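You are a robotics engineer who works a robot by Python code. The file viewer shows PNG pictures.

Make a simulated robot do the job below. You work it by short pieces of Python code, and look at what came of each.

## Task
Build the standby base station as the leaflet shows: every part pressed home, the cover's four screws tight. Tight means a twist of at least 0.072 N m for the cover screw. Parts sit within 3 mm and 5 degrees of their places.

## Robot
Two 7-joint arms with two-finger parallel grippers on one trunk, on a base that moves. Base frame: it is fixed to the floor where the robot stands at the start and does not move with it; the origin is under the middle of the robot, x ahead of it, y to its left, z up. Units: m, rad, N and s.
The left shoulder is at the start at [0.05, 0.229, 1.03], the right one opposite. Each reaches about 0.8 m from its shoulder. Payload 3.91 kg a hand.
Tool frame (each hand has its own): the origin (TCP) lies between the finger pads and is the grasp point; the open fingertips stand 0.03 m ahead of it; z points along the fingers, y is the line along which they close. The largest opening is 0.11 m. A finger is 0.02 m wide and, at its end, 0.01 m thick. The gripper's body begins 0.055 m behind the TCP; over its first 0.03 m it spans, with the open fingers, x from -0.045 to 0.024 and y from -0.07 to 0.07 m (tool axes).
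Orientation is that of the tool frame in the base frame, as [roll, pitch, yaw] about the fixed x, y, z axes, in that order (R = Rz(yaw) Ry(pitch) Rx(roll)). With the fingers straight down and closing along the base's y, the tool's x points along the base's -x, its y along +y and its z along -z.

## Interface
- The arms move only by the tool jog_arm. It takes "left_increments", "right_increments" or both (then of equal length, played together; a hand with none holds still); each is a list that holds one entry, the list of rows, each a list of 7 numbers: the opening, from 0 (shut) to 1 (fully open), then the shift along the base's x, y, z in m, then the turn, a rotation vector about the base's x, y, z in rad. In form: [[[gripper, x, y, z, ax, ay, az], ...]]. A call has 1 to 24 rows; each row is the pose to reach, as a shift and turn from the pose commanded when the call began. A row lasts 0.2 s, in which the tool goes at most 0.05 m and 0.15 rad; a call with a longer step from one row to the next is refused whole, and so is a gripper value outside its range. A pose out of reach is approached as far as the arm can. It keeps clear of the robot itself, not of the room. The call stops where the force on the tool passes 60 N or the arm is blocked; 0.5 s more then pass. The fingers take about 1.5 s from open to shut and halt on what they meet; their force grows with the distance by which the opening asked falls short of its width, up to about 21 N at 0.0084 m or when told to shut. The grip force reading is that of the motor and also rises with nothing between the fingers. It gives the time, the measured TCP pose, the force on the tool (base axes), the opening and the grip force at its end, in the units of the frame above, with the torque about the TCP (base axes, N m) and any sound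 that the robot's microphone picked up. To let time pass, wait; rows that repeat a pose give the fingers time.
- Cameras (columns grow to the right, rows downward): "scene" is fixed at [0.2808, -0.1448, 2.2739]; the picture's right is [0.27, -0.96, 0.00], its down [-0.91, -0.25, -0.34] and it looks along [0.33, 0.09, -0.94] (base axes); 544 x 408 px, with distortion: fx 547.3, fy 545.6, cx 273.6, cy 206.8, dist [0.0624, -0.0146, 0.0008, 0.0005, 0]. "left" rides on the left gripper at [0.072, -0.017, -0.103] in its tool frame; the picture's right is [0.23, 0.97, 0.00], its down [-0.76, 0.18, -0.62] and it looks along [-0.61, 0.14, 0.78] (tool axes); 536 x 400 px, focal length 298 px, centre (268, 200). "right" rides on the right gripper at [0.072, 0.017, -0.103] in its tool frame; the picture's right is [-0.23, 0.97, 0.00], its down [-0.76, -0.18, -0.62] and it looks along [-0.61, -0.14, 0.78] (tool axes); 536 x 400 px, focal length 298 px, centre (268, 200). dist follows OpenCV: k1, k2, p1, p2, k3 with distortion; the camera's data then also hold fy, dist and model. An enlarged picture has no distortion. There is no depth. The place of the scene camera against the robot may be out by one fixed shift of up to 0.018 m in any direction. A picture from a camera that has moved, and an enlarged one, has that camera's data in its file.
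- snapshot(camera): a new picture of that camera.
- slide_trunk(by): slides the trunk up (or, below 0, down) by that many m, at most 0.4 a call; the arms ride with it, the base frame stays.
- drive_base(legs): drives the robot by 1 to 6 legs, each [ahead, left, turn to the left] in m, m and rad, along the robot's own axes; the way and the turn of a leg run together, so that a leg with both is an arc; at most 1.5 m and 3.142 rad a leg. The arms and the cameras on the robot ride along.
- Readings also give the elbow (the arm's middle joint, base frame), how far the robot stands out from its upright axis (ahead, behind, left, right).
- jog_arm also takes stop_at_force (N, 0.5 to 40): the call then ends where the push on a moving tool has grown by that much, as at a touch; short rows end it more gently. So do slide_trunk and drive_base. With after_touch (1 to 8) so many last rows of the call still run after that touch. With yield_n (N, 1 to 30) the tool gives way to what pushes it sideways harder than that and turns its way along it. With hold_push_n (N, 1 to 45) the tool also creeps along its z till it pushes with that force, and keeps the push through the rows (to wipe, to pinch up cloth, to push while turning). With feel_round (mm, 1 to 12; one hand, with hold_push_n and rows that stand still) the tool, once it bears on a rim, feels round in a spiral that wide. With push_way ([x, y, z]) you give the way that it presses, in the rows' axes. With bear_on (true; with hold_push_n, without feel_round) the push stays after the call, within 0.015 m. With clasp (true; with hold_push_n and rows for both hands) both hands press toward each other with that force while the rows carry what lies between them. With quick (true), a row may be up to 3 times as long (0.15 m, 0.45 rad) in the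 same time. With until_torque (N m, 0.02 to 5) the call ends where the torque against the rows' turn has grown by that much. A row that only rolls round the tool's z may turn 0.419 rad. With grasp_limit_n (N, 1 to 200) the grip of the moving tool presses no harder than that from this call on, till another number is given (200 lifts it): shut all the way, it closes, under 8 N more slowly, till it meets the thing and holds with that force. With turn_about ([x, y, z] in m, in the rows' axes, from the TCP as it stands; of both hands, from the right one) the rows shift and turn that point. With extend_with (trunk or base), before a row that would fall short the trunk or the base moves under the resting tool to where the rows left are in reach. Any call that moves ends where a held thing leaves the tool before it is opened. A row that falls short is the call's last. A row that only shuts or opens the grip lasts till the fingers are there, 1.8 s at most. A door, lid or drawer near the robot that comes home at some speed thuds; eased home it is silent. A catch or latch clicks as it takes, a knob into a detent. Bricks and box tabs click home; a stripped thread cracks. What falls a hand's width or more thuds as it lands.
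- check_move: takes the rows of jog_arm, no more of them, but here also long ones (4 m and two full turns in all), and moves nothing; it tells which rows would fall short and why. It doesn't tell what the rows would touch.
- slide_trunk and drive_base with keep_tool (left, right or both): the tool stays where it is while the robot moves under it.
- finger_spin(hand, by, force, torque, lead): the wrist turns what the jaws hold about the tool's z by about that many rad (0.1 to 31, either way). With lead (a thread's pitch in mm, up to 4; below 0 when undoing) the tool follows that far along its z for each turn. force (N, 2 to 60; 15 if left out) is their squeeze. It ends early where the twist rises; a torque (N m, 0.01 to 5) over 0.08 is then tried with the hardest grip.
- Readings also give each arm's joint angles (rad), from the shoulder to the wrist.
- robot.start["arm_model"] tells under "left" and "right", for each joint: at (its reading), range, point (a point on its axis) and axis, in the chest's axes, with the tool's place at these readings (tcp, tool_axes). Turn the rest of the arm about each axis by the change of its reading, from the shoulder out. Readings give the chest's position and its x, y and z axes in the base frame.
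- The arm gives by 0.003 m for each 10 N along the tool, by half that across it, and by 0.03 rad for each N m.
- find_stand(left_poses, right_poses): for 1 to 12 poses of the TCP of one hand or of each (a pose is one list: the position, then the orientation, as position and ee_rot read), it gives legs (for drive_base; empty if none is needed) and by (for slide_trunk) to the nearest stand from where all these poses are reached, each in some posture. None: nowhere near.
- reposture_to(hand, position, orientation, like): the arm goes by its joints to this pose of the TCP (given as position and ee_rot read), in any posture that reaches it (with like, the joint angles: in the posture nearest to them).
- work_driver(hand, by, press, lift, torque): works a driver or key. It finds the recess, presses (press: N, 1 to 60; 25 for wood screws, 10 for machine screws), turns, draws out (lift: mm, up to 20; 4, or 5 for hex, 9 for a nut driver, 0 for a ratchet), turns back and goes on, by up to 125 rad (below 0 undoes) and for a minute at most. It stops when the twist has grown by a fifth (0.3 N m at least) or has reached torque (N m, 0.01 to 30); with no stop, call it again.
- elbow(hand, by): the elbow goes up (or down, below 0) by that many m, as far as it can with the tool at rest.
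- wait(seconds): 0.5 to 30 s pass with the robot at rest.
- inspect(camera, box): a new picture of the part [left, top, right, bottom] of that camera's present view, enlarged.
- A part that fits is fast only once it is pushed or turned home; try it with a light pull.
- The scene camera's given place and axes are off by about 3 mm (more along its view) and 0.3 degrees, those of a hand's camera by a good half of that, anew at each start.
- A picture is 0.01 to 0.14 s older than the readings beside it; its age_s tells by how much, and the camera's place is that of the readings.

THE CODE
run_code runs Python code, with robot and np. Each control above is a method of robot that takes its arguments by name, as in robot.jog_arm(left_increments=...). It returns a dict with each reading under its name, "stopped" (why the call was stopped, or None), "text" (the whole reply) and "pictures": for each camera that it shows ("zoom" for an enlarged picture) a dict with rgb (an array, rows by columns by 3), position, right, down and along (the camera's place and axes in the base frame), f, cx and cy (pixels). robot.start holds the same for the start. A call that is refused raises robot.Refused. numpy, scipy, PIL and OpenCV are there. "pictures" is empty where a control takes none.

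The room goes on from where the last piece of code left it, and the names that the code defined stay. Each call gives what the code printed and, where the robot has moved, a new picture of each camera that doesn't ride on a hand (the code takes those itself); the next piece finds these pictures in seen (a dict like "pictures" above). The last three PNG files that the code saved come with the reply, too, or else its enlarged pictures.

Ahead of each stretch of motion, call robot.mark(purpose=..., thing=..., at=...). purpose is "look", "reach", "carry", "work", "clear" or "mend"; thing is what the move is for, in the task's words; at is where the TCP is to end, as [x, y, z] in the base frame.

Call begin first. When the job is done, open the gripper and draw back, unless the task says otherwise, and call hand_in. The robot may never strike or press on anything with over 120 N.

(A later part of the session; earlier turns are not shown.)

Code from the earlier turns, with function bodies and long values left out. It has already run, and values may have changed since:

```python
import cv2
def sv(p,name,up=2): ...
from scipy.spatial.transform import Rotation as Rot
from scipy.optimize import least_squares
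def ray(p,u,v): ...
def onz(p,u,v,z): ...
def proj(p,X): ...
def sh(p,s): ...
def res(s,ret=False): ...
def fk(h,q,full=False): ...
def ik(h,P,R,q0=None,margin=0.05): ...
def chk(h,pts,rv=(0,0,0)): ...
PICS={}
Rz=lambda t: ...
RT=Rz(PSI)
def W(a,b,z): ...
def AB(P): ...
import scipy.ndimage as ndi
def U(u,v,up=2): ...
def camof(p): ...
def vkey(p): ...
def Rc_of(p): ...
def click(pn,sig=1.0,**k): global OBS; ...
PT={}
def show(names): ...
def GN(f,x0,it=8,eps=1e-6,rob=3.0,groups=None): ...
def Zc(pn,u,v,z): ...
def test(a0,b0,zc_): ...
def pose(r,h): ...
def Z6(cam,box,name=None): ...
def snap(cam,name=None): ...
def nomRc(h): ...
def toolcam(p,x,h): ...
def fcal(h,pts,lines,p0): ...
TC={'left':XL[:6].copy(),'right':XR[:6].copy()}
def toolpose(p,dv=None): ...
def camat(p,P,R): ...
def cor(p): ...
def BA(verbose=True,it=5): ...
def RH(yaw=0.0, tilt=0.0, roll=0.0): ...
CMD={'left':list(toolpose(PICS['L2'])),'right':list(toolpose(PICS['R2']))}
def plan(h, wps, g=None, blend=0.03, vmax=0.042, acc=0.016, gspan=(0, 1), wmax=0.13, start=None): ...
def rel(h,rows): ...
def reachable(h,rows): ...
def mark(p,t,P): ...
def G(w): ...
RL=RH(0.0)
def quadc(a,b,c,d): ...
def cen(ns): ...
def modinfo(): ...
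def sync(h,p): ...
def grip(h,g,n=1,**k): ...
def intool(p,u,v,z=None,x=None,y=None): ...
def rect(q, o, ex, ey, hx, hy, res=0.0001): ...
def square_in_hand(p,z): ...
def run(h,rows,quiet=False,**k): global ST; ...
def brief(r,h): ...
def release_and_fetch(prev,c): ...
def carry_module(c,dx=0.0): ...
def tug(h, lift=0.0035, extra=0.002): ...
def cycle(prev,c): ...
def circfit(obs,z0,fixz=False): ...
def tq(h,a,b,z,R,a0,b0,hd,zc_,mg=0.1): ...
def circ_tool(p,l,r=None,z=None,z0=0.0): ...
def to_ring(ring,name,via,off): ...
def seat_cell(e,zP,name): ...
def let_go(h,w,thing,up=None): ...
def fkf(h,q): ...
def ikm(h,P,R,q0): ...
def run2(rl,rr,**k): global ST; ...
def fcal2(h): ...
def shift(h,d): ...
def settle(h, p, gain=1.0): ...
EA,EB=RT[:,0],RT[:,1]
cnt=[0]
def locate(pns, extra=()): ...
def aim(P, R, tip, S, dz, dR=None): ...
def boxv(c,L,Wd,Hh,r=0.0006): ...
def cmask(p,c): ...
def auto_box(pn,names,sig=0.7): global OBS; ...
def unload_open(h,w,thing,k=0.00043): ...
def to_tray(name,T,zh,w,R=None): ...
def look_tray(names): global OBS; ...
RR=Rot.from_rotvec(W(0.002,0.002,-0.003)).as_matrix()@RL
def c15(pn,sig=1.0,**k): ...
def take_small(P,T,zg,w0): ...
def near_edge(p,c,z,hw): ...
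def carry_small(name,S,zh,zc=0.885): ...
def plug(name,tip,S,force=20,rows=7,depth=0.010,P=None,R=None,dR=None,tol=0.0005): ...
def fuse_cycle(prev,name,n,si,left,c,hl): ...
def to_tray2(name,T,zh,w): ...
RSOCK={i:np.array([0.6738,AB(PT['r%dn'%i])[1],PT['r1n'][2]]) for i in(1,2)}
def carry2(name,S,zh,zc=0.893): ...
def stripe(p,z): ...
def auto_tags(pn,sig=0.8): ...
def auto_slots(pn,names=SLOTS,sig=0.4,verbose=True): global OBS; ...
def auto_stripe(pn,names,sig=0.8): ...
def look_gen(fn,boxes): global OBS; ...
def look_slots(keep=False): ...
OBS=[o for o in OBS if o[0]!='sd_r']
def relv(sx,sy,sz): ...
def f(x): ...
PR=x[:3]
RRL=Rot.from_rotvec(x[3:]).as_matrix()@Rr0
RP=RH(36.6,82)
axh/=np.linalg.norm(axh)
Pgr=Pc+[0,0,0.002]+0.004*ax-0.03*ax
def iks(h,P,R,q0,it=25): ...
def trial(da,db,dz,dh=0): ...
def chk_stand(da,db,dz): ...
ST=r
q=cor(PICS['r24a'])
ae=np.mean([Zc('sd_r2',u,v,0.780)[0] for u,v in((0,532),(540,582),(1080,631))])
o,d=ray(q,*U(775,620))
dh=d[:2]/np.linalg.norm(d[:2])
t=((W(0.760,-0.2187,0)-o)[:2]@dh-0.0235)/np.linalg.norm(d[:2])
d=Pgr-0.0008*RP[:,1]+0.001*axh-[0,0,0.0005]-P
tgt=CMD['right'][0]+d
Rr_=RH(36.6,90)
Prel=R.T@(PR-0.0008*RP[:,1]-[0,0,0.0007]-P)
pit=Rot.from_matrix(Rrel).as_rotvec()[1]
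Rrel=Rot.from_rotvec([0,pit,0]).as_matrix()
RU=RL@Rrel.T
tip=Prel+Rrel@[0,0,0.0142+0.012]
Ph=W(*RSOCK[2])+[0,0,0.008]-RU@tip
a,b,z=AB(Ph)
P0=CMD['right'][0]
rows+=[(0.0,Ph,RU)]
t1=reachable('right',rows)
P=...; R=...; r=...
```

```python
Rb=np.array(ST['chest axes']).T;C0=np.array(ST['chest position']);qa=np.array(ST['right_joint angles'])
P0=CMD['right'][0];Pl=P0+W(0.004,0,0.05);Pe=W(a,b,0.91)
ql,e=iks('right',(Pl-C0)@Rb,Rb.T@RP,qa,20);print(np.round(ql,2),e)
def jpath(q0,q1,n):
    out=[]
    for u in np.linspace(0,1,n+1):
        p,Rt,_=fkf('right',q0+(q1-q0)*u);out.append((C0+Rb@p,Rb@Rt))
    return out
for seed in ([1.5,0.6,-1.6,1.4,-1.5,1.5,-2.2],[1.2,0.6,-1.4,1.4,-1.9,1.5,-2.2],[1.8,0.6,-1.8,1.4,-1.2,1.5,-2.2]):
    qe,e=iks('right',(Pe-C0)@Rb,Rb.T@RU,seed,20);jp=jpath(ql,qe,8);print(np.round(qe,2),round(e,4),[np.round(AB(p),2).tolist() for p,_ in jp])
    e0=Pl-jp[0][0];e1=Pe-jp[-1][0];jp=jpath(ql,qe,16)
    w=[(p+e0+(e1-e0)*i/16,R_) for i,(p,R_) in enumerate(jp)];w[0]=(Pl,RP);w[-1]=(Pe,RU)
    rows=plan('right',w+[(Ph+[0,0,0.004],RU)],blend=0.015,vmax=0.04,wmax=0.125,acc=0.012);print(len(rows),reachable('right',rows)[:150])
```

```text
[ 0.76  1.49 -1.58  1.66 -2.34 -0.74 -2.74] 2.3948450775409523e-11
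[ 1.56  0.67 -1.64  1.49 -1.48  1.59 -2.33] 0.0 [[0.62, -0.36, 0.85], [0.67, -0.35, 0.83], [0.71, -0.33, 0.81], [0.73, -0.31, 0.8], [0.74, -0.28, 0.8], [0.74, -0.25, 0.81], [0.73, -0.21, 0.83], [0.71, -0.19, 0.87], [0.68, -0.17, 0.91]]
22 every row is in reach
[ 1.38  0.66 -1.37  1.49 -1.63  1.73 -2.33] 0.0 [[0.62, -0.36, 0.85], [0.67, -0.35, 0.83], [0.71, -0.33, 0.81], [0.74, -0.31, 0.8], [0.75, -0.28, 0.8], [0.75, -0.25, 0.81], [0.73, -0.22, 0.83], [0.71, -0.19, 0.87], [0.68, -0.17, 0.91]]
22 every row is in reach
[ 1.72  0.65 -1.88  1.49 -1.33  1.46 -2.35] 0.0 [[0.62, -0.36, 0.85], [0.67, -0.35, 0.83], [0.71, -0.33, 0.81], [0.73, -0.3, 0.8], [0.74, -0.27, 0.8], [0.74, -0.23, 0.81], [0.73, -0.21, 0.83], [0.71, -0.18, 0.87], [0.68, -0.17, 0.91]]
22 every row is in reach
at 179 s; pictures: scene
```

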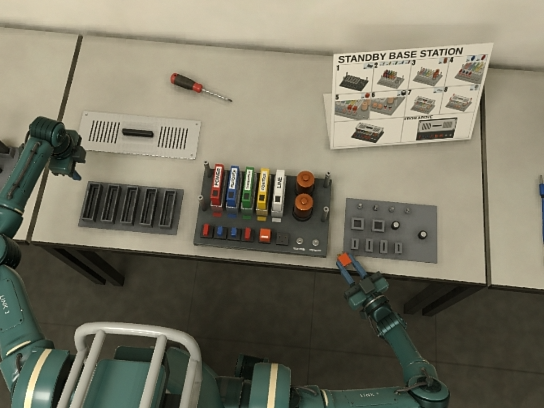

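```python
qe,e=iks('right',(Pe-C0)@Rb,Rb.T@RU,[1.5,0.6,-1.6,1.4,-1.5,1.5,-2.2],20)
e0=Pl-jpath(ql,qe,1)[0][0];e1=Pe-jpath(ql,qe,1)[1][0];N=16;w=[];Pm=W(0.645,-0.30,0.925)
for i,u in enumerate(np.linspace(0,1,N+1)):
    X=(1-u)**2*Pl+2*u*(1-u)*Pm+u*u*Pe;q=ql+(qe-ql)*u
    for k in range(20):
        p_,Rt,J=fkf('right',q);q[:4]+=np.linalg.pinv(J[:3,:4])@((X-e0-(e1-e0)*u-C0)@Rb-p_)
    R_=Rb@Rt;w.append((X,R_))
    if i%2==0: print(np.round(q,2),np.round(AB(X),3),'z',np.round(AB(R_[:,2]),2),'relay',np.round(AB(X+R_@tip),3),'cam',np.round(AB(X+R_@TC['right'][:3]),2))
w[0]=(Pl,RP);w[-1]=(Pe,RU)
rows=plan('right',w+[(Ph+[0,0,0.004],RU)],blend=0.015,vmax=0.04,wmax=0.125,acc=0.012);rows+=[(0.0,Ph,RU)];t1=reachable('right',rows);print(len(rows),t1[:150])
```

```text
[ 0.76  1.49 -1.58  1.66 -2.34 -0.74 -2.74] [ 0.62  -0.359  0.849] z [ 0.8   0.59 -0.14] relay [ 0.66  -0.329  0.844] cam [ 0.52 -0.41  0.79]
[ 0.86  1.56 -1.58  1.84 -2.23 -0.45 -2.69] [ 0.627 -0.343  0.867] z [ 0.82  0.51 -0.26] relay [ 0.668 -0.318  0.855] cam [ 0.51 -0.38  0.82]
[ 0.98  1.58 -1.58  1.97 -2.12 -0.15 -2.64] [ 0.633 -0.325  0.881] z [ 0.8   0.45 -0.39] relay [ 0.674 -0.303  0.863] cam [ 0.51 -0.36  0.86]
[ 1.1   1.56 -1.57  2.05 -2.02  0.14 -2.58] [ 0.64  -0.305  0.893] z [ 0.75  0.41 -0.52] relay [ 0.679 -0.284  0.869] cam [ 0.51 -0.33  0.89]
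[ 1.24  1.49 -1.57  2.07 -1.91  0.43 -2.53] [ 0.647 -0.282  0.902] z [ 0.66  0.39 -0.64] relay [ 0.682 -0.263  0.871] cam [ 0.52 -0.3   0.92]
[ 1.37  1.36 -1.58  2.04 -1.8   0.72 -2.48] [ 0.655 -0.258  0.908] z [ 0.53  0.35 -0.77] relay [ 0.683 -0.24   0.871] cam [ 0.54 -0.28  0.95]
[ 1.47  1.18 -1.6   1.94 -1.69  1.01 -2.43] [ 0.663 -0.231  0.912] z [ 0.35  0.28 -0.89] relay [ 0.682 -0.217  0.868] cam [ 0.56 -0.24  0.98]
[ 1.54  0.95 -1.62  1.77 -1.58  1.3  -2.38] [ 0.671 -0.202  0.912] z [ 0.13  0.16 -0.98] relay [ 0.679 -0.194  0.863] cam [ 0.58 -0.21  1.01]
[ 1.56  0.67 -1.64  1.49 -1.48  1.59 -2.33] [ 0.679 -0.171  0.91 ] z [-0.14  0.   -0.99] relay [ 0.674 -0.171  0.86 ] cam [ 0.62 -0.15  1.02]
22 every row is in reach
at 179 s; pictures: scene
```

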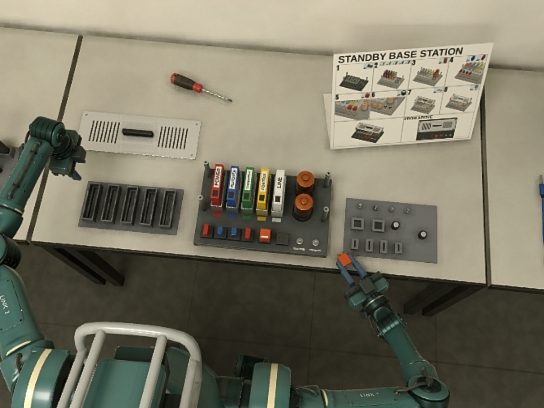

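```python
mark('mend','fallen relay',Ph-[0,0,0.02])
r=run('right',rows);print(r['right_joint angles'])
P,R=look_slots();Z6('right',[188,60,348,180],'r26a');Z6('right',[188,100,348,220],'r26b');sv(PICS['r26a'],'a.png');sv(PICS['r26b'],'b.png')
```

```text
right abz [ 678.6 -169.4  875.4] cmd [ 679.4 -170.6  877. ] rot err [ 3. -6.  7.] F [-0.7 -0.1  0.2] T [-0.02 -0.03 -0.02] w 0.0259 gf 21.0  
[1.319, 0.663, -1.389, 1.478, -1.67, 1.669, -2.344]
['t3', 't4', 'e1', 't3', 't4', 't2', 't3'] seen [ 679.67 -170.61  876.3 ] rot [  3.3 134.1   6.6] n 7 rms 0.68 sd [0.15 0.15 0.29]
at 184 s; pictures: scene, a.png, b.png
```

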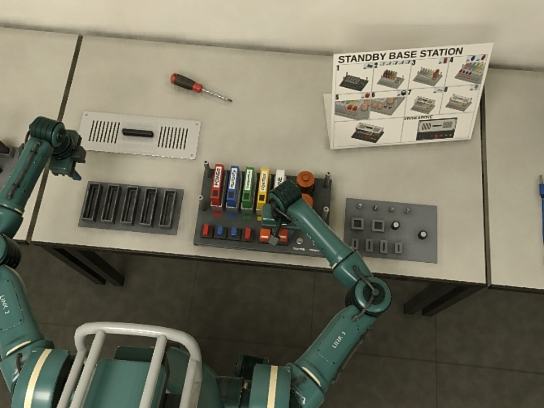

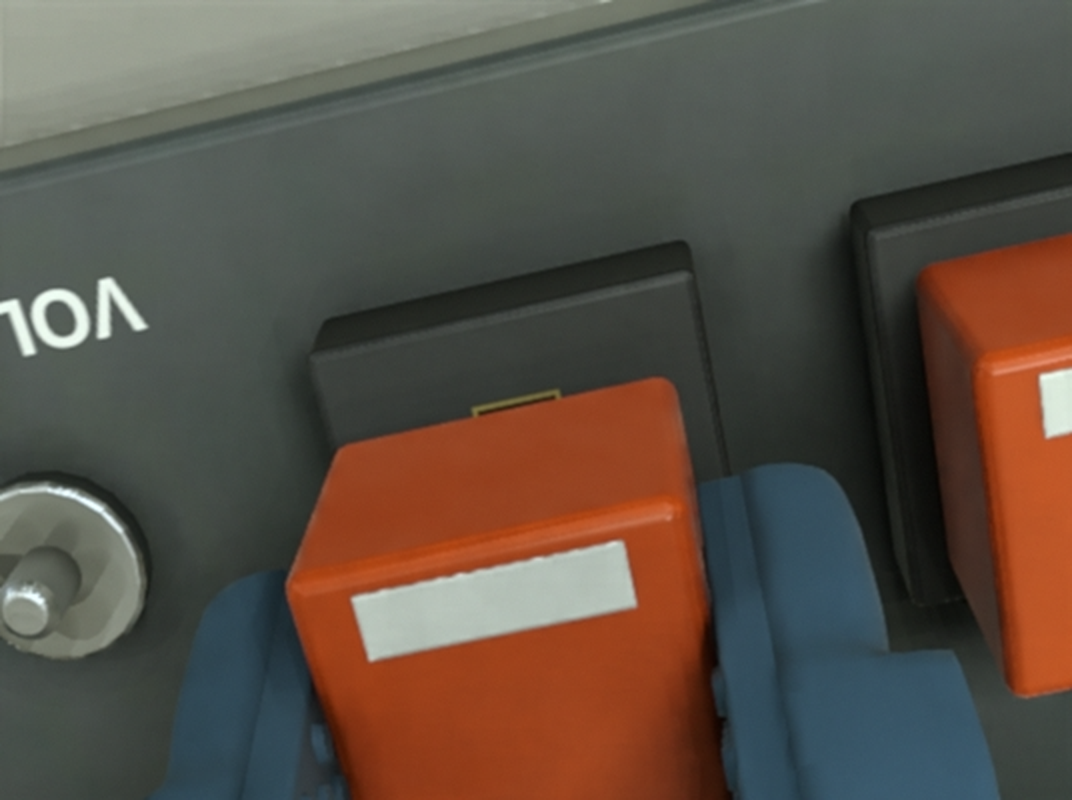

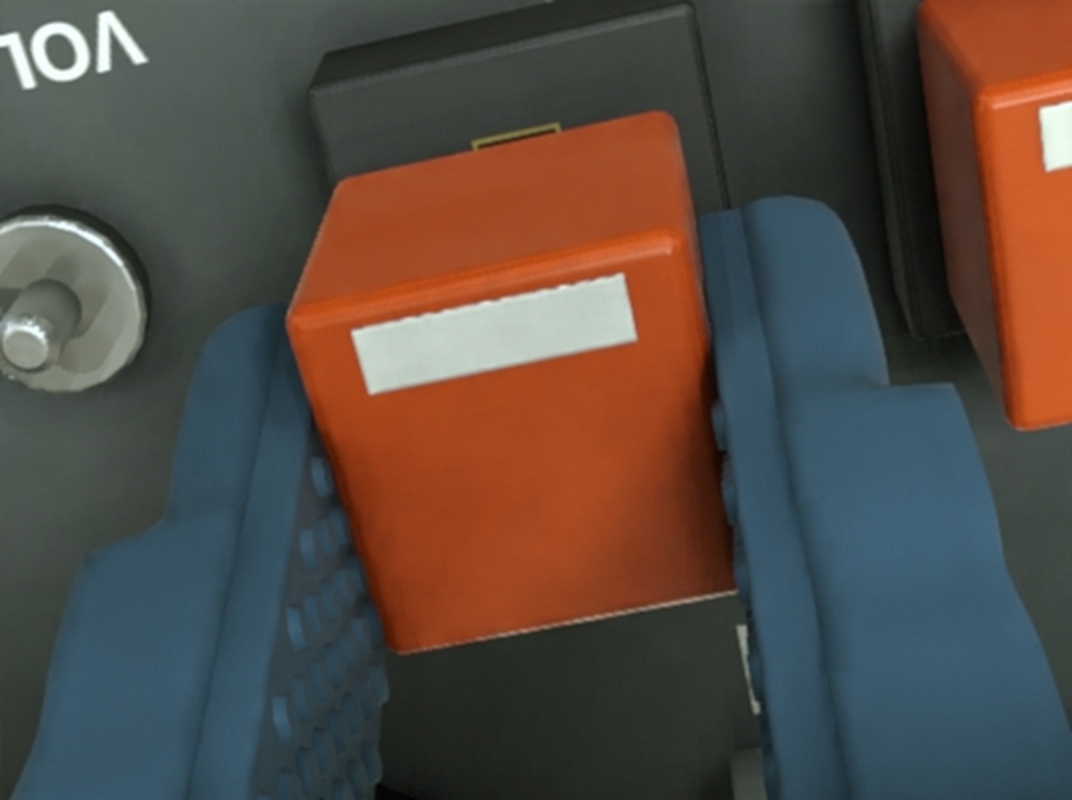

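```python
def cam_in(p,Pr,Rr):
    q=toolcam(p,TC['right'],'right');q.update(position=(q['position']-Pr)@Rr,right=q['right']@Rr,down=q['down']@Rr,along=q['along']@Rr);return q
def relay_feat(p,Pr,Rr):
    q=cam_in(p,Pr,Rr)
    im,xs,ys=rect(q,[0.009,0,0],[1,0,0],[0,1,0],0.0045,0.0115,0.00004);v=im[...,2].astype(float);lab,k=ndi.label(v>(np.percentile(v,85)+np.percentile(v,25))/2);l=1+np.argmax(ndi.sum(lab>0,lab,range(1,k+1)));i,j=np.nonzero(lab==l)
    sx,sy,L=xs[i].mean()+0.009,ys[j].mean(),ys[j].std()*12**.5
    im,xs,ys=rect(q,[0.013,0.008,0.0292],[1,0,0],[0,1,0],0.003,0.002,0.00004);f=im.astype(float);g=(f[...,0]-f[...,1]).mean(1);nb=0.013+xs[np.argmax(g>(g[:15].mean()+g[-15:].mean())/2)]
    return np.array([sx,sy,L,nb])
ref=relay_feat(PICS['r21a'],np.array([-0.00113,-0.00005,0.01242]),np.eye(3));print(ref*1000)
x=np.r_[(Prel+Rrel@[0,0,-0.0142]),pit]
for k in range(4):
    Rr=Rot.from_rotvec([0,x[3],0]).as_matrix();f0=relay_feat(PICS['r26b'],x[:3],Rr);print(np.round(x*1000,2),np.round((f0-ref)*1000,3))
    x[:3]+=Rr@[f0[0]-ref[0],f0[1]-ref[1],0];x[3]+=((f0[3]-ref[3])-(f0[0]-ref[0]))/0.0292*0.8
Rr=Rot.from_rotvec([0,x[3],0]).as_matrix();tip=x[:3]+Rr@[0,0,0.0406];print('tip',tip*1000)
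print('relay lean',AB(Rot.from_matrix(R@Rr@RL.T).as_rotvec())*1000,'to go',AB(aim(P,R,tip,RSOCK[2],0))*1000)
```

```text
[ 8.9552  0.0067 18.1532 13.24  ]
[   3.81    0.     10.32 -138.56] [ 0.976 -0.07   0.009  0.92 ]
[   4.78   -0.07   10.45 -140.09] [-0.002  0.007  0.004 -0.04 ]
[   4.77   -0.06   10.45 -141.14] [-0.004  0.002 -0.001  0.   ]
[   4.77   -0.06   10.45 -141.02] [0.002 0.003 0.007 0.   ]
tip [-0.9372 -0.0592 50.649 ]
relay lean [ 3.792  -7.0178  6.3621] to go [ 0.3756 -0.1271 -7.0825]
at 184 s; pictures: none, as the robot has not moved
```

```python
def plug(name,tip,S,force=20,rows=7,depth=0.010,P=None,R=None,dR=None,tol=0.0006,look=None,**kw):
    look=look or look_slots
    for k in range(3):
        d=aim(P,R,tip,S,0.0015 if k==0 else 0.001,dR);Rc=CMD['right'][1] if dR is None else dR@CMD['right'][1];dR=None
        if k and np.linalg.norm(d[:2])<tol: break
        if k and abs(d[2])<0.0004: d[2]=0
        d[:2]*=0.75
        r=run('right',plan('right',[(CMD['right'][0]+d,Rc)],acc=0.005),quiet=True)
        if r['stopped']: print(r['stopped']);return None
        P,R=look();print('  left to go',np.round(AB(aim(P,R,tip,S,0))*1000,2),'F',ST['right_force'])
    d=aim(P,R,tip,S,0)
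    if np.linalg.norm(d[:2])>0.0008: print('not aligned');return None
    mark('work',name,P+d-[0,0,depth])
    r=run('right',[(0.0,CMD['right'][0]+d*[0.7,0.7,0],CMD['right'][1])]*rows,hold_push_n=force,**kw)
    P,R=look();print('  in by',np.round(AB(aim(P,R,tip,S,0))*1000,2));return r
r=plug('second relay',tip,RSOCK[2],force=24,rows=7,depth=0.0114,P=P,R=R,dR=Rot.from_rotvec(W(-0.001,0.003,-0.004)).as_matrix(),push_way=[0,0,-1])
sv(Z6('right',[188,75,348,195]),'a.png',1.5)
```

```text
['t3', 'e1', 't3', 't4', 't3'] seen [ 679.35 -170.44  871.3 ] rot [  2.8 143.8  -3.3] n 5 rms 0.55 sd [0.17 0.17 0.35]
  left to go [ 1.18 -0.29 -2.14] F [-0.2, 0.1, -0.1]
['t3', 'e1', 't3', 't4', 't3'] seen [ 680.73 -171.27  870.21] rot [  3.6 143.8  -3.9] n 5 rms 0.77 sd [0.17 0.17 0.35]
  left to go [-0.2   0.5  -1.06] F [-0.1, -0.3, -1.1]
right abz [ 679.1 -170.7  858.5] cmd [ 680.5 -170.6  851.5] rot err [-2. -2.  0.] F [-5.2 -1.9 23.3] T [-0.11  0.16 -0.06] w 0.0259 gf 21.2  ['heard: snap']
['e1', 't3', 't4', 't3'] seen [ 680.28 -170.97  858.16] rot [ -1.3 140.4  -3.1] n 4 rms 0.66 sd [0.17 0.17 0.34]
  in by [ 0.07  0.45 11.02]
at 187 s; pictures: scene, a.png
```

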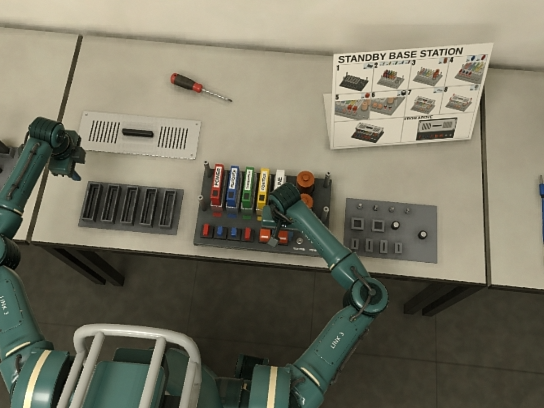

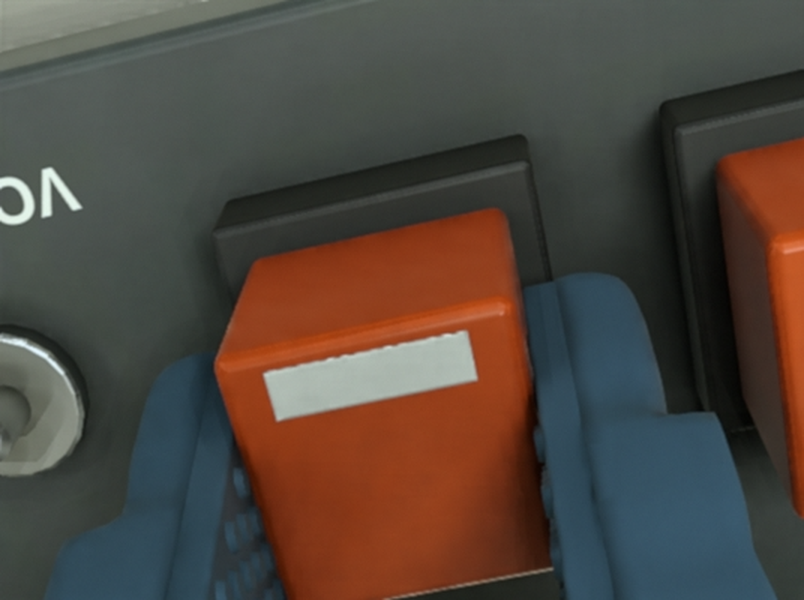

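```python
s2=relay_feat(Z6('right',[188,100,348,220]),x[:3],Rr);PT['e2']=P+R@(x[:3]+Rr@[s2[0],s2[1],0]);print(AB(PT['e2'])*1000)
unload_open('right',0.036,'second relay',k=0.0005)
shift('right',0.5*(np.array(ST['right_position'])-CMD['right'][0])*[1,1,0])
KA=AB(PT['kA']);KB=AB(PT['kB']);a,b,z=AB(CMD['right'][0])
mark('reach','knob',W(KA[0],KA[1],0.82))
r=run('right',plan('right',[(W(a,b,0.915),None),(W(KA[0]-0.18,KA[1]+0.10,0.915),RR)],blend=0.025))
r=robot.drive_base(legs=[[0.18,-0.10,0.0]]);ST=r;print(r['stopped'],r['robot x, y, heading'],AB(r['chest position']))
for h in CMD: CMD[h]=list(toolpose(snap(h)));brief(r,h)
rows=plan('right',[(W(KA[0],KA[1],0.852),RL)],g=G(0.036));rows+=[(G(0.036),W(KA[0],KA[1],0.848),RL)]
r=run('right',rows)
Z6('right',[188,70,348,190],'r27a');snap('right','R27');sv(PICS['r27a'],'a.png');sv(PICS['R27'],'b.png')
```

```text
[ 664.5848 -170.7339  866.512 ]
right abz [ 679.1 -170.8  858.6] cmd [ 680.5 -170.6  864.2] rot err [-3. -3.  1.] F [ 0.3 -0.4 -0.2] T [ 0.02 -0.    0.01] w 0.0359 gf 0.1  
right abz [ 572.1 -382.5  913.7] cmd [ 570.8 -383.1  915. ] rot err [6. 5. 3.] F [-0.4 -0.9  0.2] T [-0.01 -0.01 -0.03] w 0.0359 gf 0.0  
None [0.3615, -0.0051, 0.176] [ 0.3556 -0.0662  1.127 ]
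left abz [963.7 288.  929.6] cmd [963.8 288.2 929.8] rot err [-1. -1. -0.] F [-0.  -0.1  0.4] T [-0.01  0.02  0.  ] w 0.0396 gf 0.0  
right abz [ 746.  -482.1  913.3] cmd [ 745.8 -482.5  914. ] rot err [ 1. -0.  1.] F [ 1.2 -0.9  0. ] T [ 0.01 -0.01  0.02] w 0.0359 gf 0.0  
right abz [ 750.4 -483.1  849.4] cmd [ 750.8 -483.1  848. ] rot err [ 5.  4. -3.] F [-0.6  0.2  0.8] T [-0.02  0.    0.03] w 0.0359 gf 0.1
at 194 s; pictures: scene, a.png, b.png
```

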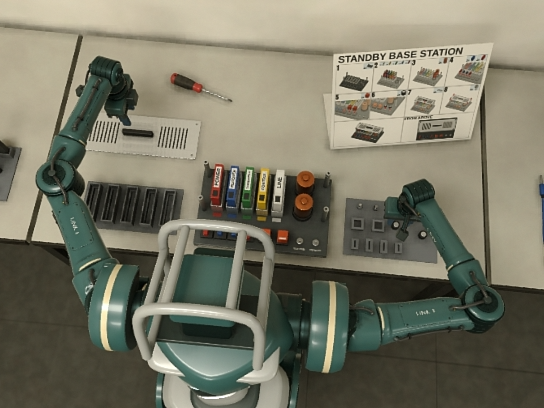

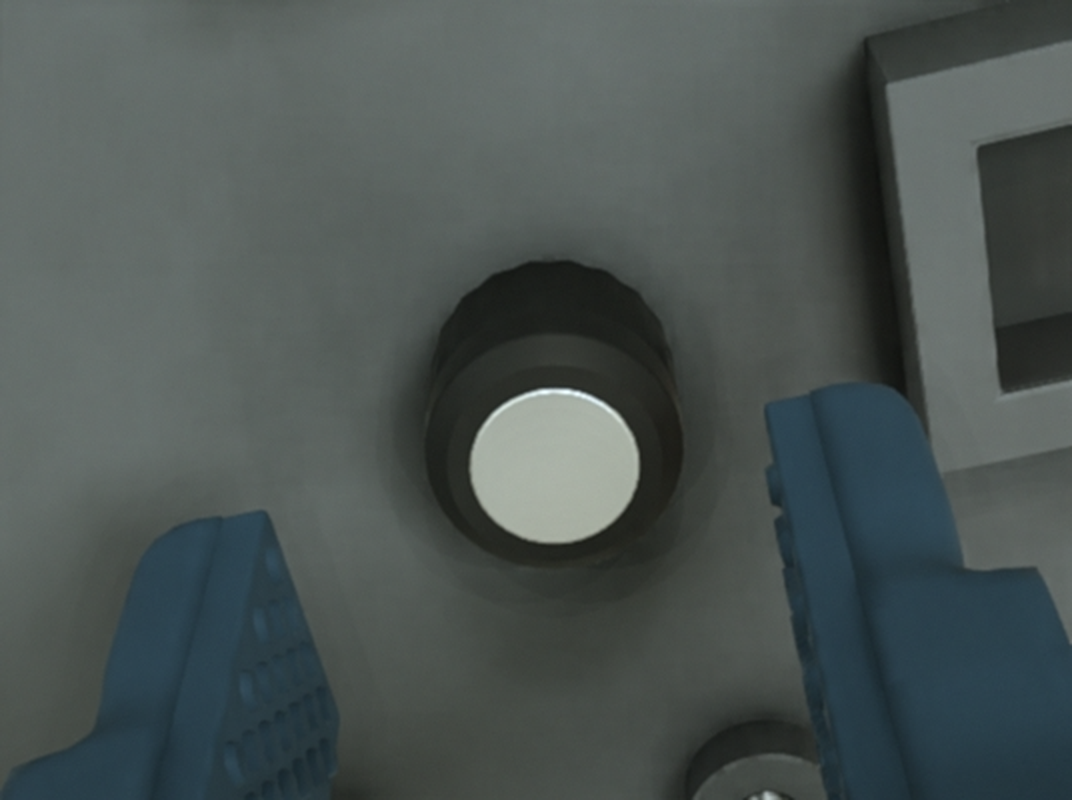

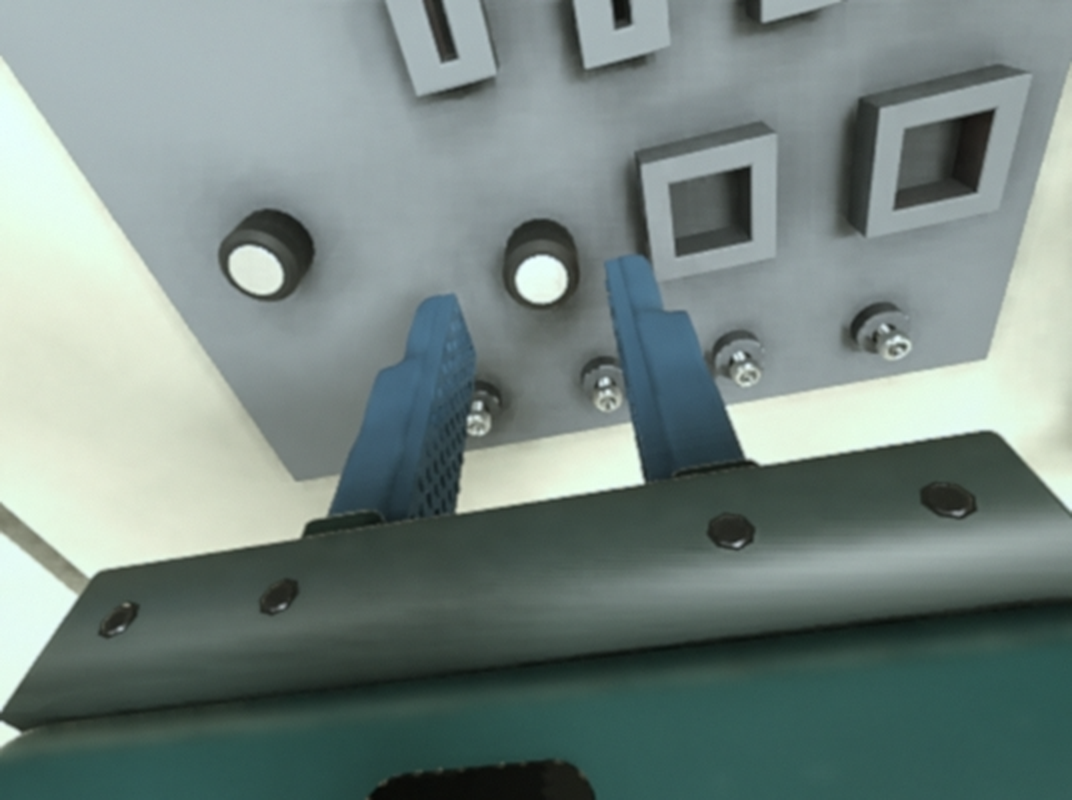

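```python
del PT['e2']
def disc(p,c,z,R=None,rad=0.0095,tool=False):
    # bright disc near c on a level plane: centre and diameter
    q=toolcam(p,TC[p['cam']],p['cam']) if tool else cor(p);ex,ey=(np.array([1.,0,0]),np.array([0,1.,0])) if tool else (EA,EB)
    o=np.array([c[0],c[1],z]);im,xs,ys=rect(q,o,ex,ey,rad,rad,0.00005);v=im.astype(float).min(2);n=len(xs)//2
    hi=np.median(v[n-40:n+40,n-40:n+40]);lab,k=ndi.label(v>0.5*(hi+np.percentile(v,10)));m=ndi.binary_fill_holes(lab==lab[n,n]);i,j=np.nonzero(m)
    return o+xs[i].mean()*ex+ys[j].mean()*ey,2*np.sqrt(m.sum()/np.pi)*0.00005,xs[i].std()/ys[j].std()
Z6('right',[90,85,180,165],'r27b');Z6('right',[340,135,480,205],'r27c')
for pn,n in(('r27a','kA'),('r27b','kB'),('st1','kA'),('st1','kB'),('r22a','kA')):
    X,D,el=disc(PICS[pn],PT[n],PT[n][2]);print(pn,n,np.round(AB(X)*1000,2),round(D*1000,2),round(el,3))
    if abs(el-1)<0.03: OBS=[o for o in OBS if not(o[0]==pn and o[1]==n)]+[(pn,n,*proj(cor(PICS[pn]),X),0.8)]
click('R27',0.6,jAnl=(1031,73),jAnr=(878,108),jBnl=(776,132),trFL=(986,358),wA=(897,348),wB=(747,375),wC=(607,401),wD=(478,425),hDfl=(496,75))
BA();show(['kA','kB','wA','wB','wC','wD','k1','k2','t5','r2n','trNL','pNR','pNL','pFL','pFR'])
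P,R=toolpose(PICS['r27a']);print(AB(P)*1000)
circfit([('r27a',[(424,450),(440,385),(490,345),(550,333),(620,350),(670,395),(684,450),(660,520),(600,562),(550,568),(490,552),(445,510)])],0.798,True)
circfit([('r27a',[(440,335),(464,297),(500,273),(548,260),(596,269),(636,292),(664,335)])],0.7815,True)
sv(PICS['r27c'],'a.png')
```

```text
r27a kA [ 750.91 -482.4   801.83] 14.21 1.008
r27b kB [ 730.14 -558.23  801.79] 14.17 1.0
st1 kA [ 750.84 -483.    801.83] 14.19 1.005
st1 kB [ 730.11 -558.67  801.79] 14.2 1.007
r22a kA [ 750.3  -483.55  801.83] 13.47 0.975
rms 0.53 scene [-6.9  8.1  7.2 -3.6  0.7 -3.6] FW 9.76
left [  71.27  -16.7  -103.83    1.88    0.24   -1.5 ] sd [0.22 0.19 0.24 1.23 0.97 0.75]
right [  74.83   16.75 -103.12    2.3     3.85   -0.84] sd [0.23 0.18 0.26 1.33 0.98 0.76]
bad [('st1', 'jAnl', [2.5, -0.2]), ('st1', 'jBnl', [2.8, 0.8]), ('R23', 'hBnl', [0.2, 3.4])] finger 2.2
kA [ 750.6 -483.2  801.8]; kB [ 729.9 -558.7  801.8]; wA [ 800.1 -382.   798.4]; wB [ 799.9 -427.   798.3]; wC [ 800.  -472.   798.3]; wD [ 800.1 -516.8  798.3]; k1 [ 673.8 -219.   817.1]; k2 [ 674.  -262.9  817.1]; t5 [ 729.5 -148.9  805.9]; r2n [ 666.  -170.8  818.5]; trNL [ 655.3 -342.2  781. ]; pNR [ 742.  -278.5  898.8]; pNL [742.3  57.2 898.8]; pFL [846.2  57.1 898.8]; pFR [ 846.3 -278.8  898.8]; 
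[ 750.5621 -484.5511  848.9028]
[ 751.32 -483.35  798.     11.02] rms 0.17
[ 751.7  -483.45  781.5    10.9 ] rms 0.05
at 194 s; pictures: a.png
```

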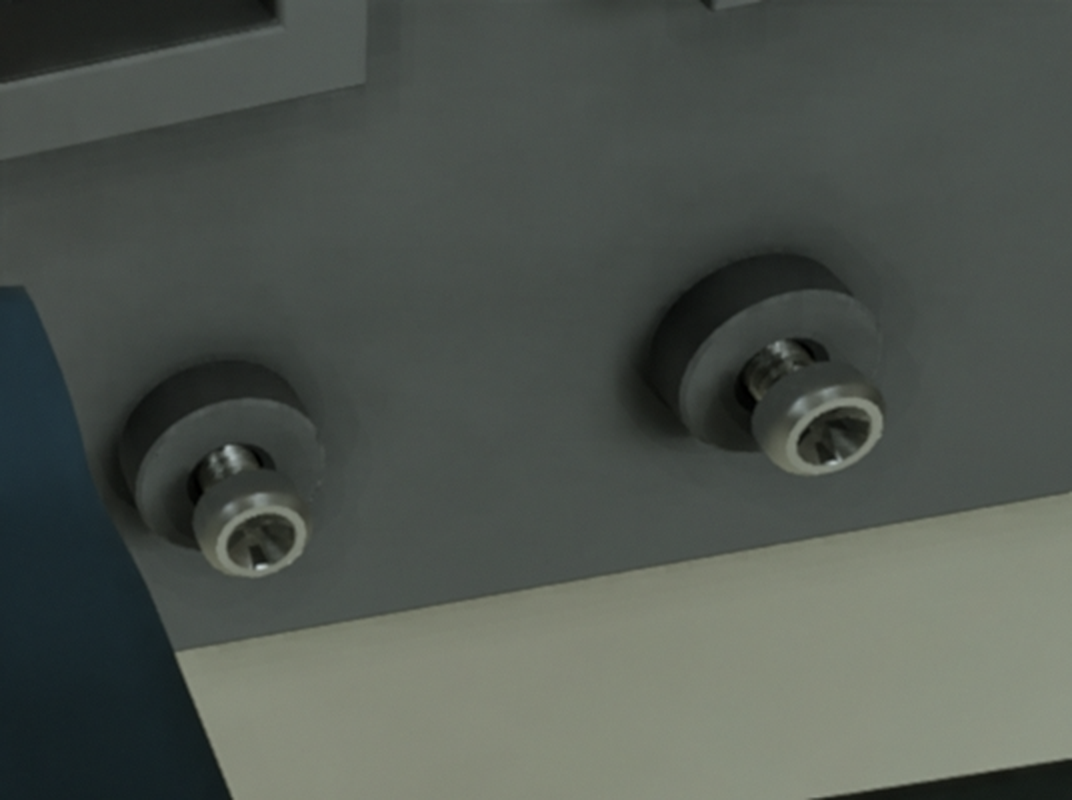

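```python
click('r27c',2.0,wA=(835,436),wB=(261,541))
def ring_fit(q,c,r0,dr=0.0015,sign=-1,ang=(0,360),ex=None,ey=None,fixr=False,thr=12):
    # edge of a level circle near c: centre, radius, rms, share of the rim found
    ex=EA if ex is None else ex;ey=EB if ey is None else ey
    th=np.radians(np.arange(ang[0],ang[1],4.0));rs=np.arange(r0-dr,r0+dr,0.00004)
    X=c+rs[None,:,None]*(np.cos(th)[:,None,None]*ex+np.sin(th)[:,None,None]*ey);uv=(proj(q,X)-0.5).astype(np.float32)
    v=cv2.remap(np.asarray(q['rgb']).astype(np.uint8),uv[...,0],uv[...,1],cv2.INTER_CUBIC,borderMode=cv2.BORDER_REPLICATE).astype(float).mean(2)
    g=sign*ndi.gaussian_filter1d(np.log(v+12),3,axis=1,order=1)*100*3;k=g.argmax(1);ok=(g.max(1)>thr/3)&(k>3)&(k<len(rs)-4)
    if ok.sum()<10: return None
    pts=np.c_[np.cos(th),np.sin(th)][ok]*rs[k[ok]][:,None]
    s=least_squares(lambda x:(np.linalg.norm(pts-x[:2],axis=1)-(r0 if fixr else x[2]))*1000,[0,0,r0],loss='cauchy',f_scale=0.08,x_scale=1e-3)
    inl=np.abs(s.fun)<0.2;return c+s.x[0]*ex+s.x[1]*ey,s.x[2],float(np.sqrt(np.mean(s.fun[inl]**2))),inl.sum()/len(th)
Z0=[k for k in PICS if k.startswith('v') and k.endswith('_1')]
for pn,k in(('r23b','k1'),('sb4','k1'),('sb4','k2'),('sd_r2','k2'),('r1c','k2')):
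    o=ring_fit(cor(PICS[pn]),PT[k]*[1,1,0]+[0,0,0.8085],0.0085)
    print(pn,k,None if o is None else (np.round(AB(o[0])*1000,2),np.round(o[1:],4)))
r,zg,Rg=take_small(P,AB(PT['kA']),0.8175,0.029)
p=Z6('right',[208,95,328,200],'r28a');sv(p,'a.png',1.5)
Pg,Rg=toolpose(p);zk=zg-0.8018
print(zk,disc(p,[0,0],zk,tool=True))
```

```text
r23b k1 (array([ 674.2 , -218.73,  808.5 ]), array([0.0089, 0.0864, 0.8556]))
sb4 k1 (array([ 673.98, -218.74,  808.5 ]), array([0.0088, 0.091 , 0.9333]))
sb4 k2 (array([ 673.9 , -262.81,  808.5 ]), array([0.0088, 0.0836, 0.8889]))
sd_r2 k2 (array([ 674.13, -262.84,  808.5 ]), array([0.0088, 0.0899, 0.9   ]))
r1c k2 (array([ 674.15, -262.75,  808.5 ]), array([0.0089, 0.0958, 0.4111]))
move [  0.1   1.4 -31.4]
right abz [ 749.9 -482.5  816.9] cmd [ 750.9 -481.8  816.6] rot err [-6.  3. -4.] F [ 1.   0.2 -0.2] T [ 0.01 -0.01 -0.02] w 0.0211 gf 20.6  
grasp [ 750.1 -482.3  816.7] z used 817.1
0.015315956305654077 (array([-0.0006, -0.0001,  0.0153]), np.float64(0.014189788638468816), np.float64(1.0127737161748653))
at 196 s; pictures: scene, a.png
```

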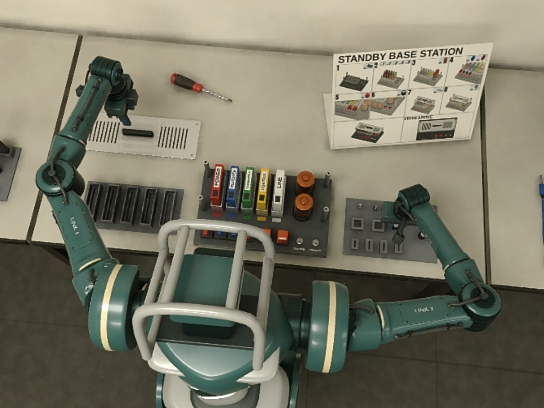

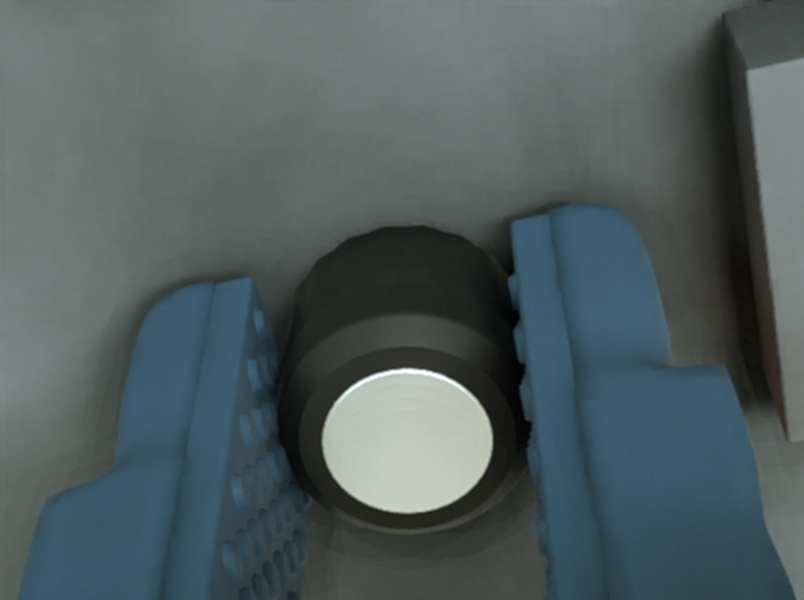

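```python
PT['kw1']=W(0.67405,-0.21875,0.8085);PT['kw2']=W(0.6740,-0.2628,0.8085)
def auto_wash(pn,names=('kw1','kw2')):
    p=PICS[pn];q=cor(p);H_,W_=p['rgb'].shape[:2]
    for n in names:
        uv=proj(q,PT[n]+np.array([[sx*0.0105,sy*0.0105,0] for sx in(-1,1) for sy in(-1,1)])@RT.T)
        if uv.min()<2 or uv[:,0].max()>W_-2 or uv[:,1].max()>H_-2: continue
        o=ring_fit(q,PT[n],0.00885,dr=0.0018,fixr=True)
        if o is not None and o[3]>0.3: OBS.append((pn,n,*proj(q,o[0]),0.7 if o[3]>0.6 else 1.5));print(n,round(o[3],2),end=' ')
def look_knob():
    return look_gen(lambda pn:(auto_wash(pn),auto_tags(pn),auto_stripe(pn,['e1','e2'] if 'e2' in PT else ['e1'])),[[140,85,320,220],[280,60,470,202],[300,120,490,262],[400,60,536,162]])
def carry3(name,S,zh,zc=0.875):
    P,R=CMD['right'];a,b,z=AB(P);mark('carry',name,W(S[0],S[1],zh-0.015))
    w=[(W(a,b,zc-0.005),None),(W(0.684,-0.345,zc+0.003),None),(W(S[0],S[1],max(zc,zh+0.018)),None),(W(S[0],S[1],zh+0.004),None)]
    rows=plan('right',w,blend=[0.02,0.03,0.01],vmax=0.036,acc=0.012);rows+=[(rows[-1][0],W(S[0],S[1],zh),rows[-1][2])]
    return run('right',rows)
shift('right',0.5*(Pg-CMD['right'][0])*[1,1,0])
SH={1:np.array([0.67405,-0.21875,0.8178]),2:np.array([0.6740,-0.2628,0.8178])}
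r=carry3('knob',SH[1]-[0.0006,0,0],0.8178+0.036+0.007)
P,R=look_knob();p=Z6('right',[208,95,328,200]);sv(p,'a.png',1.5);sv(PICS['v%d_1'%cnt[0]],'b.png',1.5)
X,D,el=disc(p,[0,0],zk,tool=True);print(X,D,el);tip=np.array([X[0],X[1],zk+0.0207]);print(AB(aim(P,R,tip,SH[1],0))*1000)
```

```text
right abz [ 675.1 -218.5  861.4] cmd [ 673.4 -218.8  860.8] rot err [ 1. -0. -2.] F [ 0.9 -0.1 -0.8] T [0.01 0.01 0.02] w 0.0211 gf 20.8  
kw1 0.44 kw2 0.76 ['kw1', 'kw2', 't5', 't4', 't5', 'e1'] seen [ 674.5  -218.1   861.46] rot [ 1.8  0.1 -2.9] n 6 rms 0.98 sd [0.09 0.1  0.14]
[-0.0006 -0.0001  0.0153] 0.014173965029761417 1.0075190012441455
[-1.0801 -0.6487 -7.641 ]
at 199 s; pictures: scene, a.png, b.png
```

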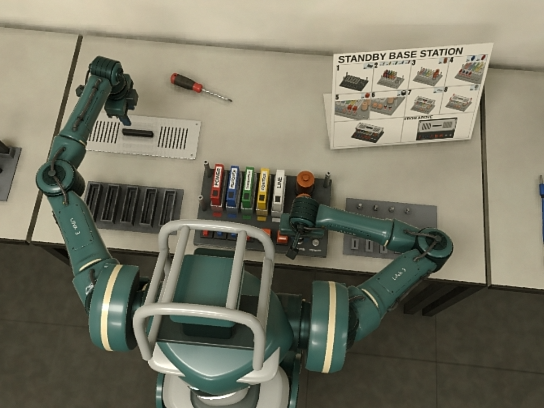

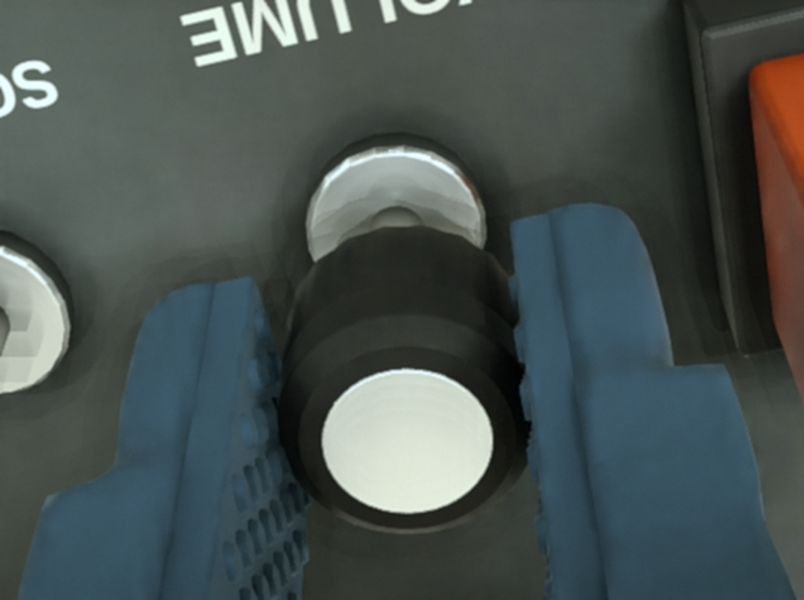

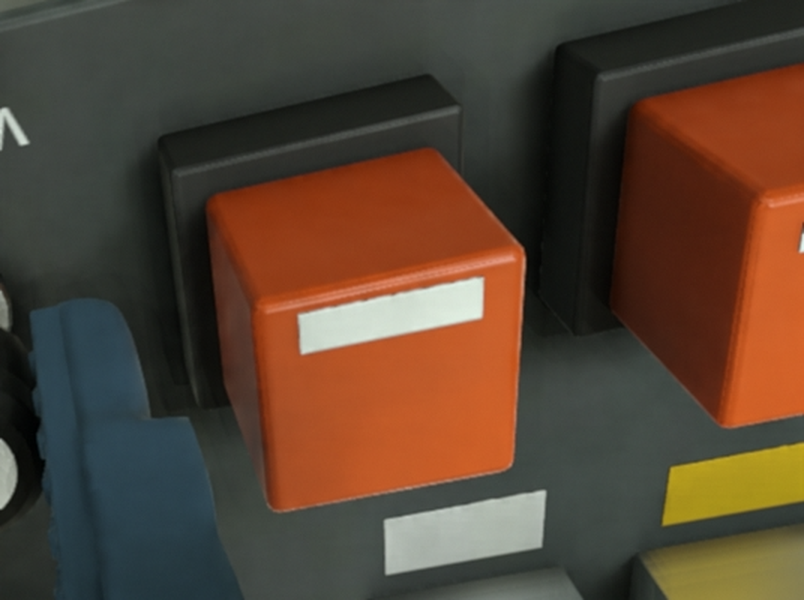

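```python
u,v=quadc((298,314),(484,278),(484,317),(301,354));PT['e2']=onz(cor(PICS['v%d_1'%cnt[0]]),*U(u*4/3,v*4/3),PT['e1'][2]);print(AB(PT['e2'])*1000)
r=plug('knob',tip,SH[1],force=20,rows=7,depth=0.009,P=P,R=R,look=look_knob,tol=0.0005)
p=Z6('right',[208,95,328,200]);sv(p,'a.png',1.5);print(disc(p,[0,0],zk,tool=True))
```

```text
[ 665.4142 -170.423   848.0802]
kw1 0.32 kw2 0.59 ['kw1', 'kw2', 'e2', 't5', 'e2'] seen [ 672.64 -219.81  855.93] rot [ 0.9 -0.  -3.3] n 5 rms 0.61 sd [0.18 0.12 0.29]
  left to go [ 0.78  1.1  -2.12] F [0.1, 0.9, 0.4]
kw2 0.58 ['kw2', 'e2', 't5', 'e2'] seen [ 673.09 -218.63  854.84] rot [ 1.   0.2 -2.3] n 4 rms 0.43 sd [0.19 0.13 0.31]
  left to go [ 0.34 -0.09 -1.02] F [0.2, 0.5, -0.3]
right abz [ 674.1 -218.1  842.1] cmd [ 673.5 -218.5  836.2] rot err [-2. -7. -4.] F [-3.4 -2.5 19.5] T [-0.13  0.03 -0.05] w 0.0211 gf 20.9  ['heard: snap']
kw2 0.63 ['kw2', 'e2', 'e2'] seen [ 673.46 -218.73  842.22] rot [-0.7 -5.4 -3.9] n 3 rms 0.71 sd [0.13 0.08 0.19]
  in by [-0.23  0.08 11.59]
(array([-0.0012, -0.0002,  0.0153]), np.float64(0.014256145314547285), np.float64(1.0024092001112124))
at 202 s; pictures: scene, a.png
```

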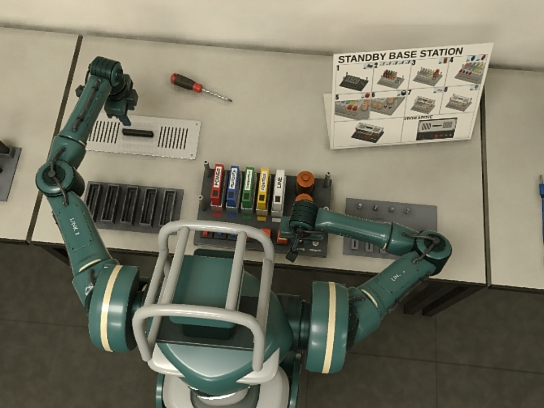

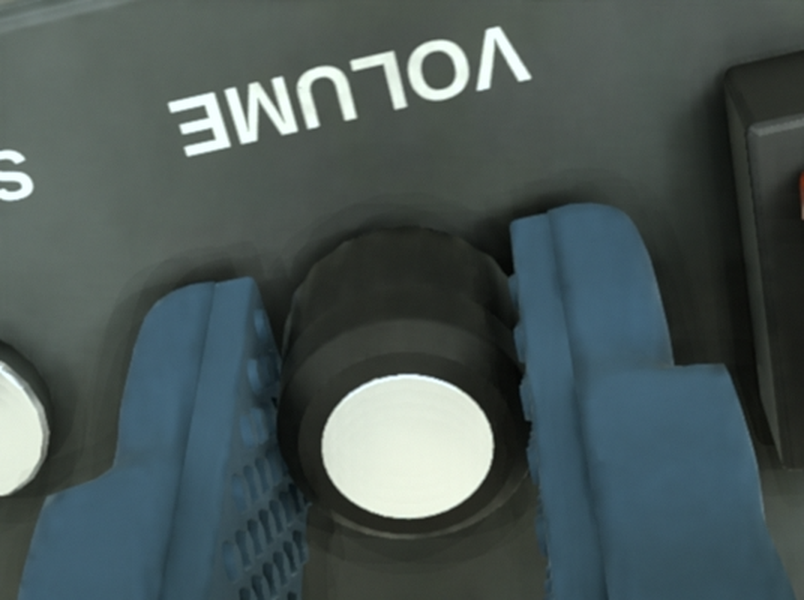

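```python
unload_open('right',0.031,'knob')
shift('right',0.5*(np.array(ST['right_position'])-CMD['right'][0])*[1,1,0])
P,R=look_knob();p=Z6('right',[208,95,328,200]);X,D,el=disc(p,[0,0],P[2]-0.8273,tool=True);PT['kc1']=P+R@X;print(AB(PT['kc1'])*1000,D)
def auto_cap(pn,names):
    p=PICS[pn];q=cor(p);H_,W_=p['rgb'].shape[:2]
    for n in names:
        uv=proj(q,PT[n]+np.array([[sx*0.009,sy*0.009,0] for sx in(-1,1) for sy in(-1,1)])@RT.T)
        if uv.min()<2 or uv[:,0].max()>W_-2 or uv[:,1].max()>H_-2: continue
        X,D,el=disc(p,PT[n],PT[n][2])
        if abs(D-0.0142)<0.0004 and abs(el-1)<0.03: OBS.append((pn,n,*proj(q,X),0.7))
def look_knob():
    return look_gen(lambda pn:(auto_wash(pn,['kw2']),auto_tags(pn),auto_stripe(pn,['e2']),auto_cap(pn,['kc1'])),[[200,85,400,235],[340,120,536,262],[400,60,536,162]])
a,b,z=AB(CMD['right'][0]);KB=AB(PT['kB']);mark('reach','second knob',W(KB[0],KB[1],0.8175))
rows=plan('right',[(W(a,b,0.878),None),(W(0.684,-0.345,0.88),RL),(W(KB[0],KB[1],0.875),RL),(W(KB[0],KB[1],0.852),RL)],g=G(0.036),blend=[0.012,0.03,0.015])
r=run('right',rows+[(G(0.036),W(KB[0],KB[1],0.848),RL)])
P,R=look_gen(lambda pn:auto_cap(pn,['kB']),[[208,85,328,190]])
r,zg,Rg=take_small(P,KB,0.8175,0.029);zk=zg-0.8018
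if 0.020<r['right_gripper_width']<0.023:
    shift('right',0.5*(np.array(r['right_position'])-CMD['right'][0])*[1,1,0])
    r=carry3('second knob',SH[2],0.8178+0.036+0.006)
    if not r['stopped']:
        P,R=look_knob();p=Z6('right',[208,95,328,200]);sv(p,'a.png',1.5)
        X,D,el=disc(p,[0,0],zk,tool=True);print(X,D,el);tip=np.array([X[0],X[1],zk+0.0200]);print(AB(aim(P,R,tip,SH[2],0))*1000)
```

```text
right abz [ 675.  -218.6  843.9] cmd [ 673.5 -218.5  845.6] rot err [-3. -4.  7.] F [ 0.1 -0.4 -0.1] T [0.02 0.03 0.02] w 0.0312 gf 0.0  
kw2 0.51 ['kw2', 'e2', 't5', 'e2'] seen [ 674.74 -218.59  844.43] rot [-1.6 -3.2  4.9] n 4 rms 0.85 sd [0.19 0.13 0.29]
[ 674.5171 -218.8512  827.2996] 0.014214890634453378
right abz [ 729.8 -559.6  846.2] cmd [ 729.9 -558.7  848. ] rot err [-2. -1.  4.] F [ 0.6 -0.3 -0.4] T [-0.05  0.03  0.01] w 0.0359 gf 0.2  
['kB'] seen [ 729.6  -560.48  846.8 ] rot [-2.4 -2.2  2.3] n 1 rms 0.98 sd [0.3  0.1  0.56]
move [  0.3   1.7 -29.3]
right abz [ 728.4 -557.6  819.1] cmd [ 730.2 -557.   818.7] rot err [-2. -3.  4.] F [0.4 0.5 1.1] T [-0.01 -0.02  0.  ] w 0.0212 gf 21.0  
grasp [ 728.9 -557.5  819.1] z used 818.3
right abz [ 673.5 -263.2  860.6] cmd [ 674.  -262.8  859.8] rot err [-2. -1.  4.] F [-0.   0.4 -1. ] T [-0.01  0.02 -0.01] w 0.0212 gf 21.2  
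kw2 0.34 ['kw2', 'kc1', 't5', 'e2'] seen [ 674.48 -262.94  859.45] rot [-1.6 -2.1  3.5] n 4 rms 0.75 sd [0.13 0.15 0.23]
[0.0007 0.     0.0165] 0.014078423804888846 1.00734568668452
[ 0.1566  0.1542 -5.1469]
at 211 s; pictures: scene, a.png
```

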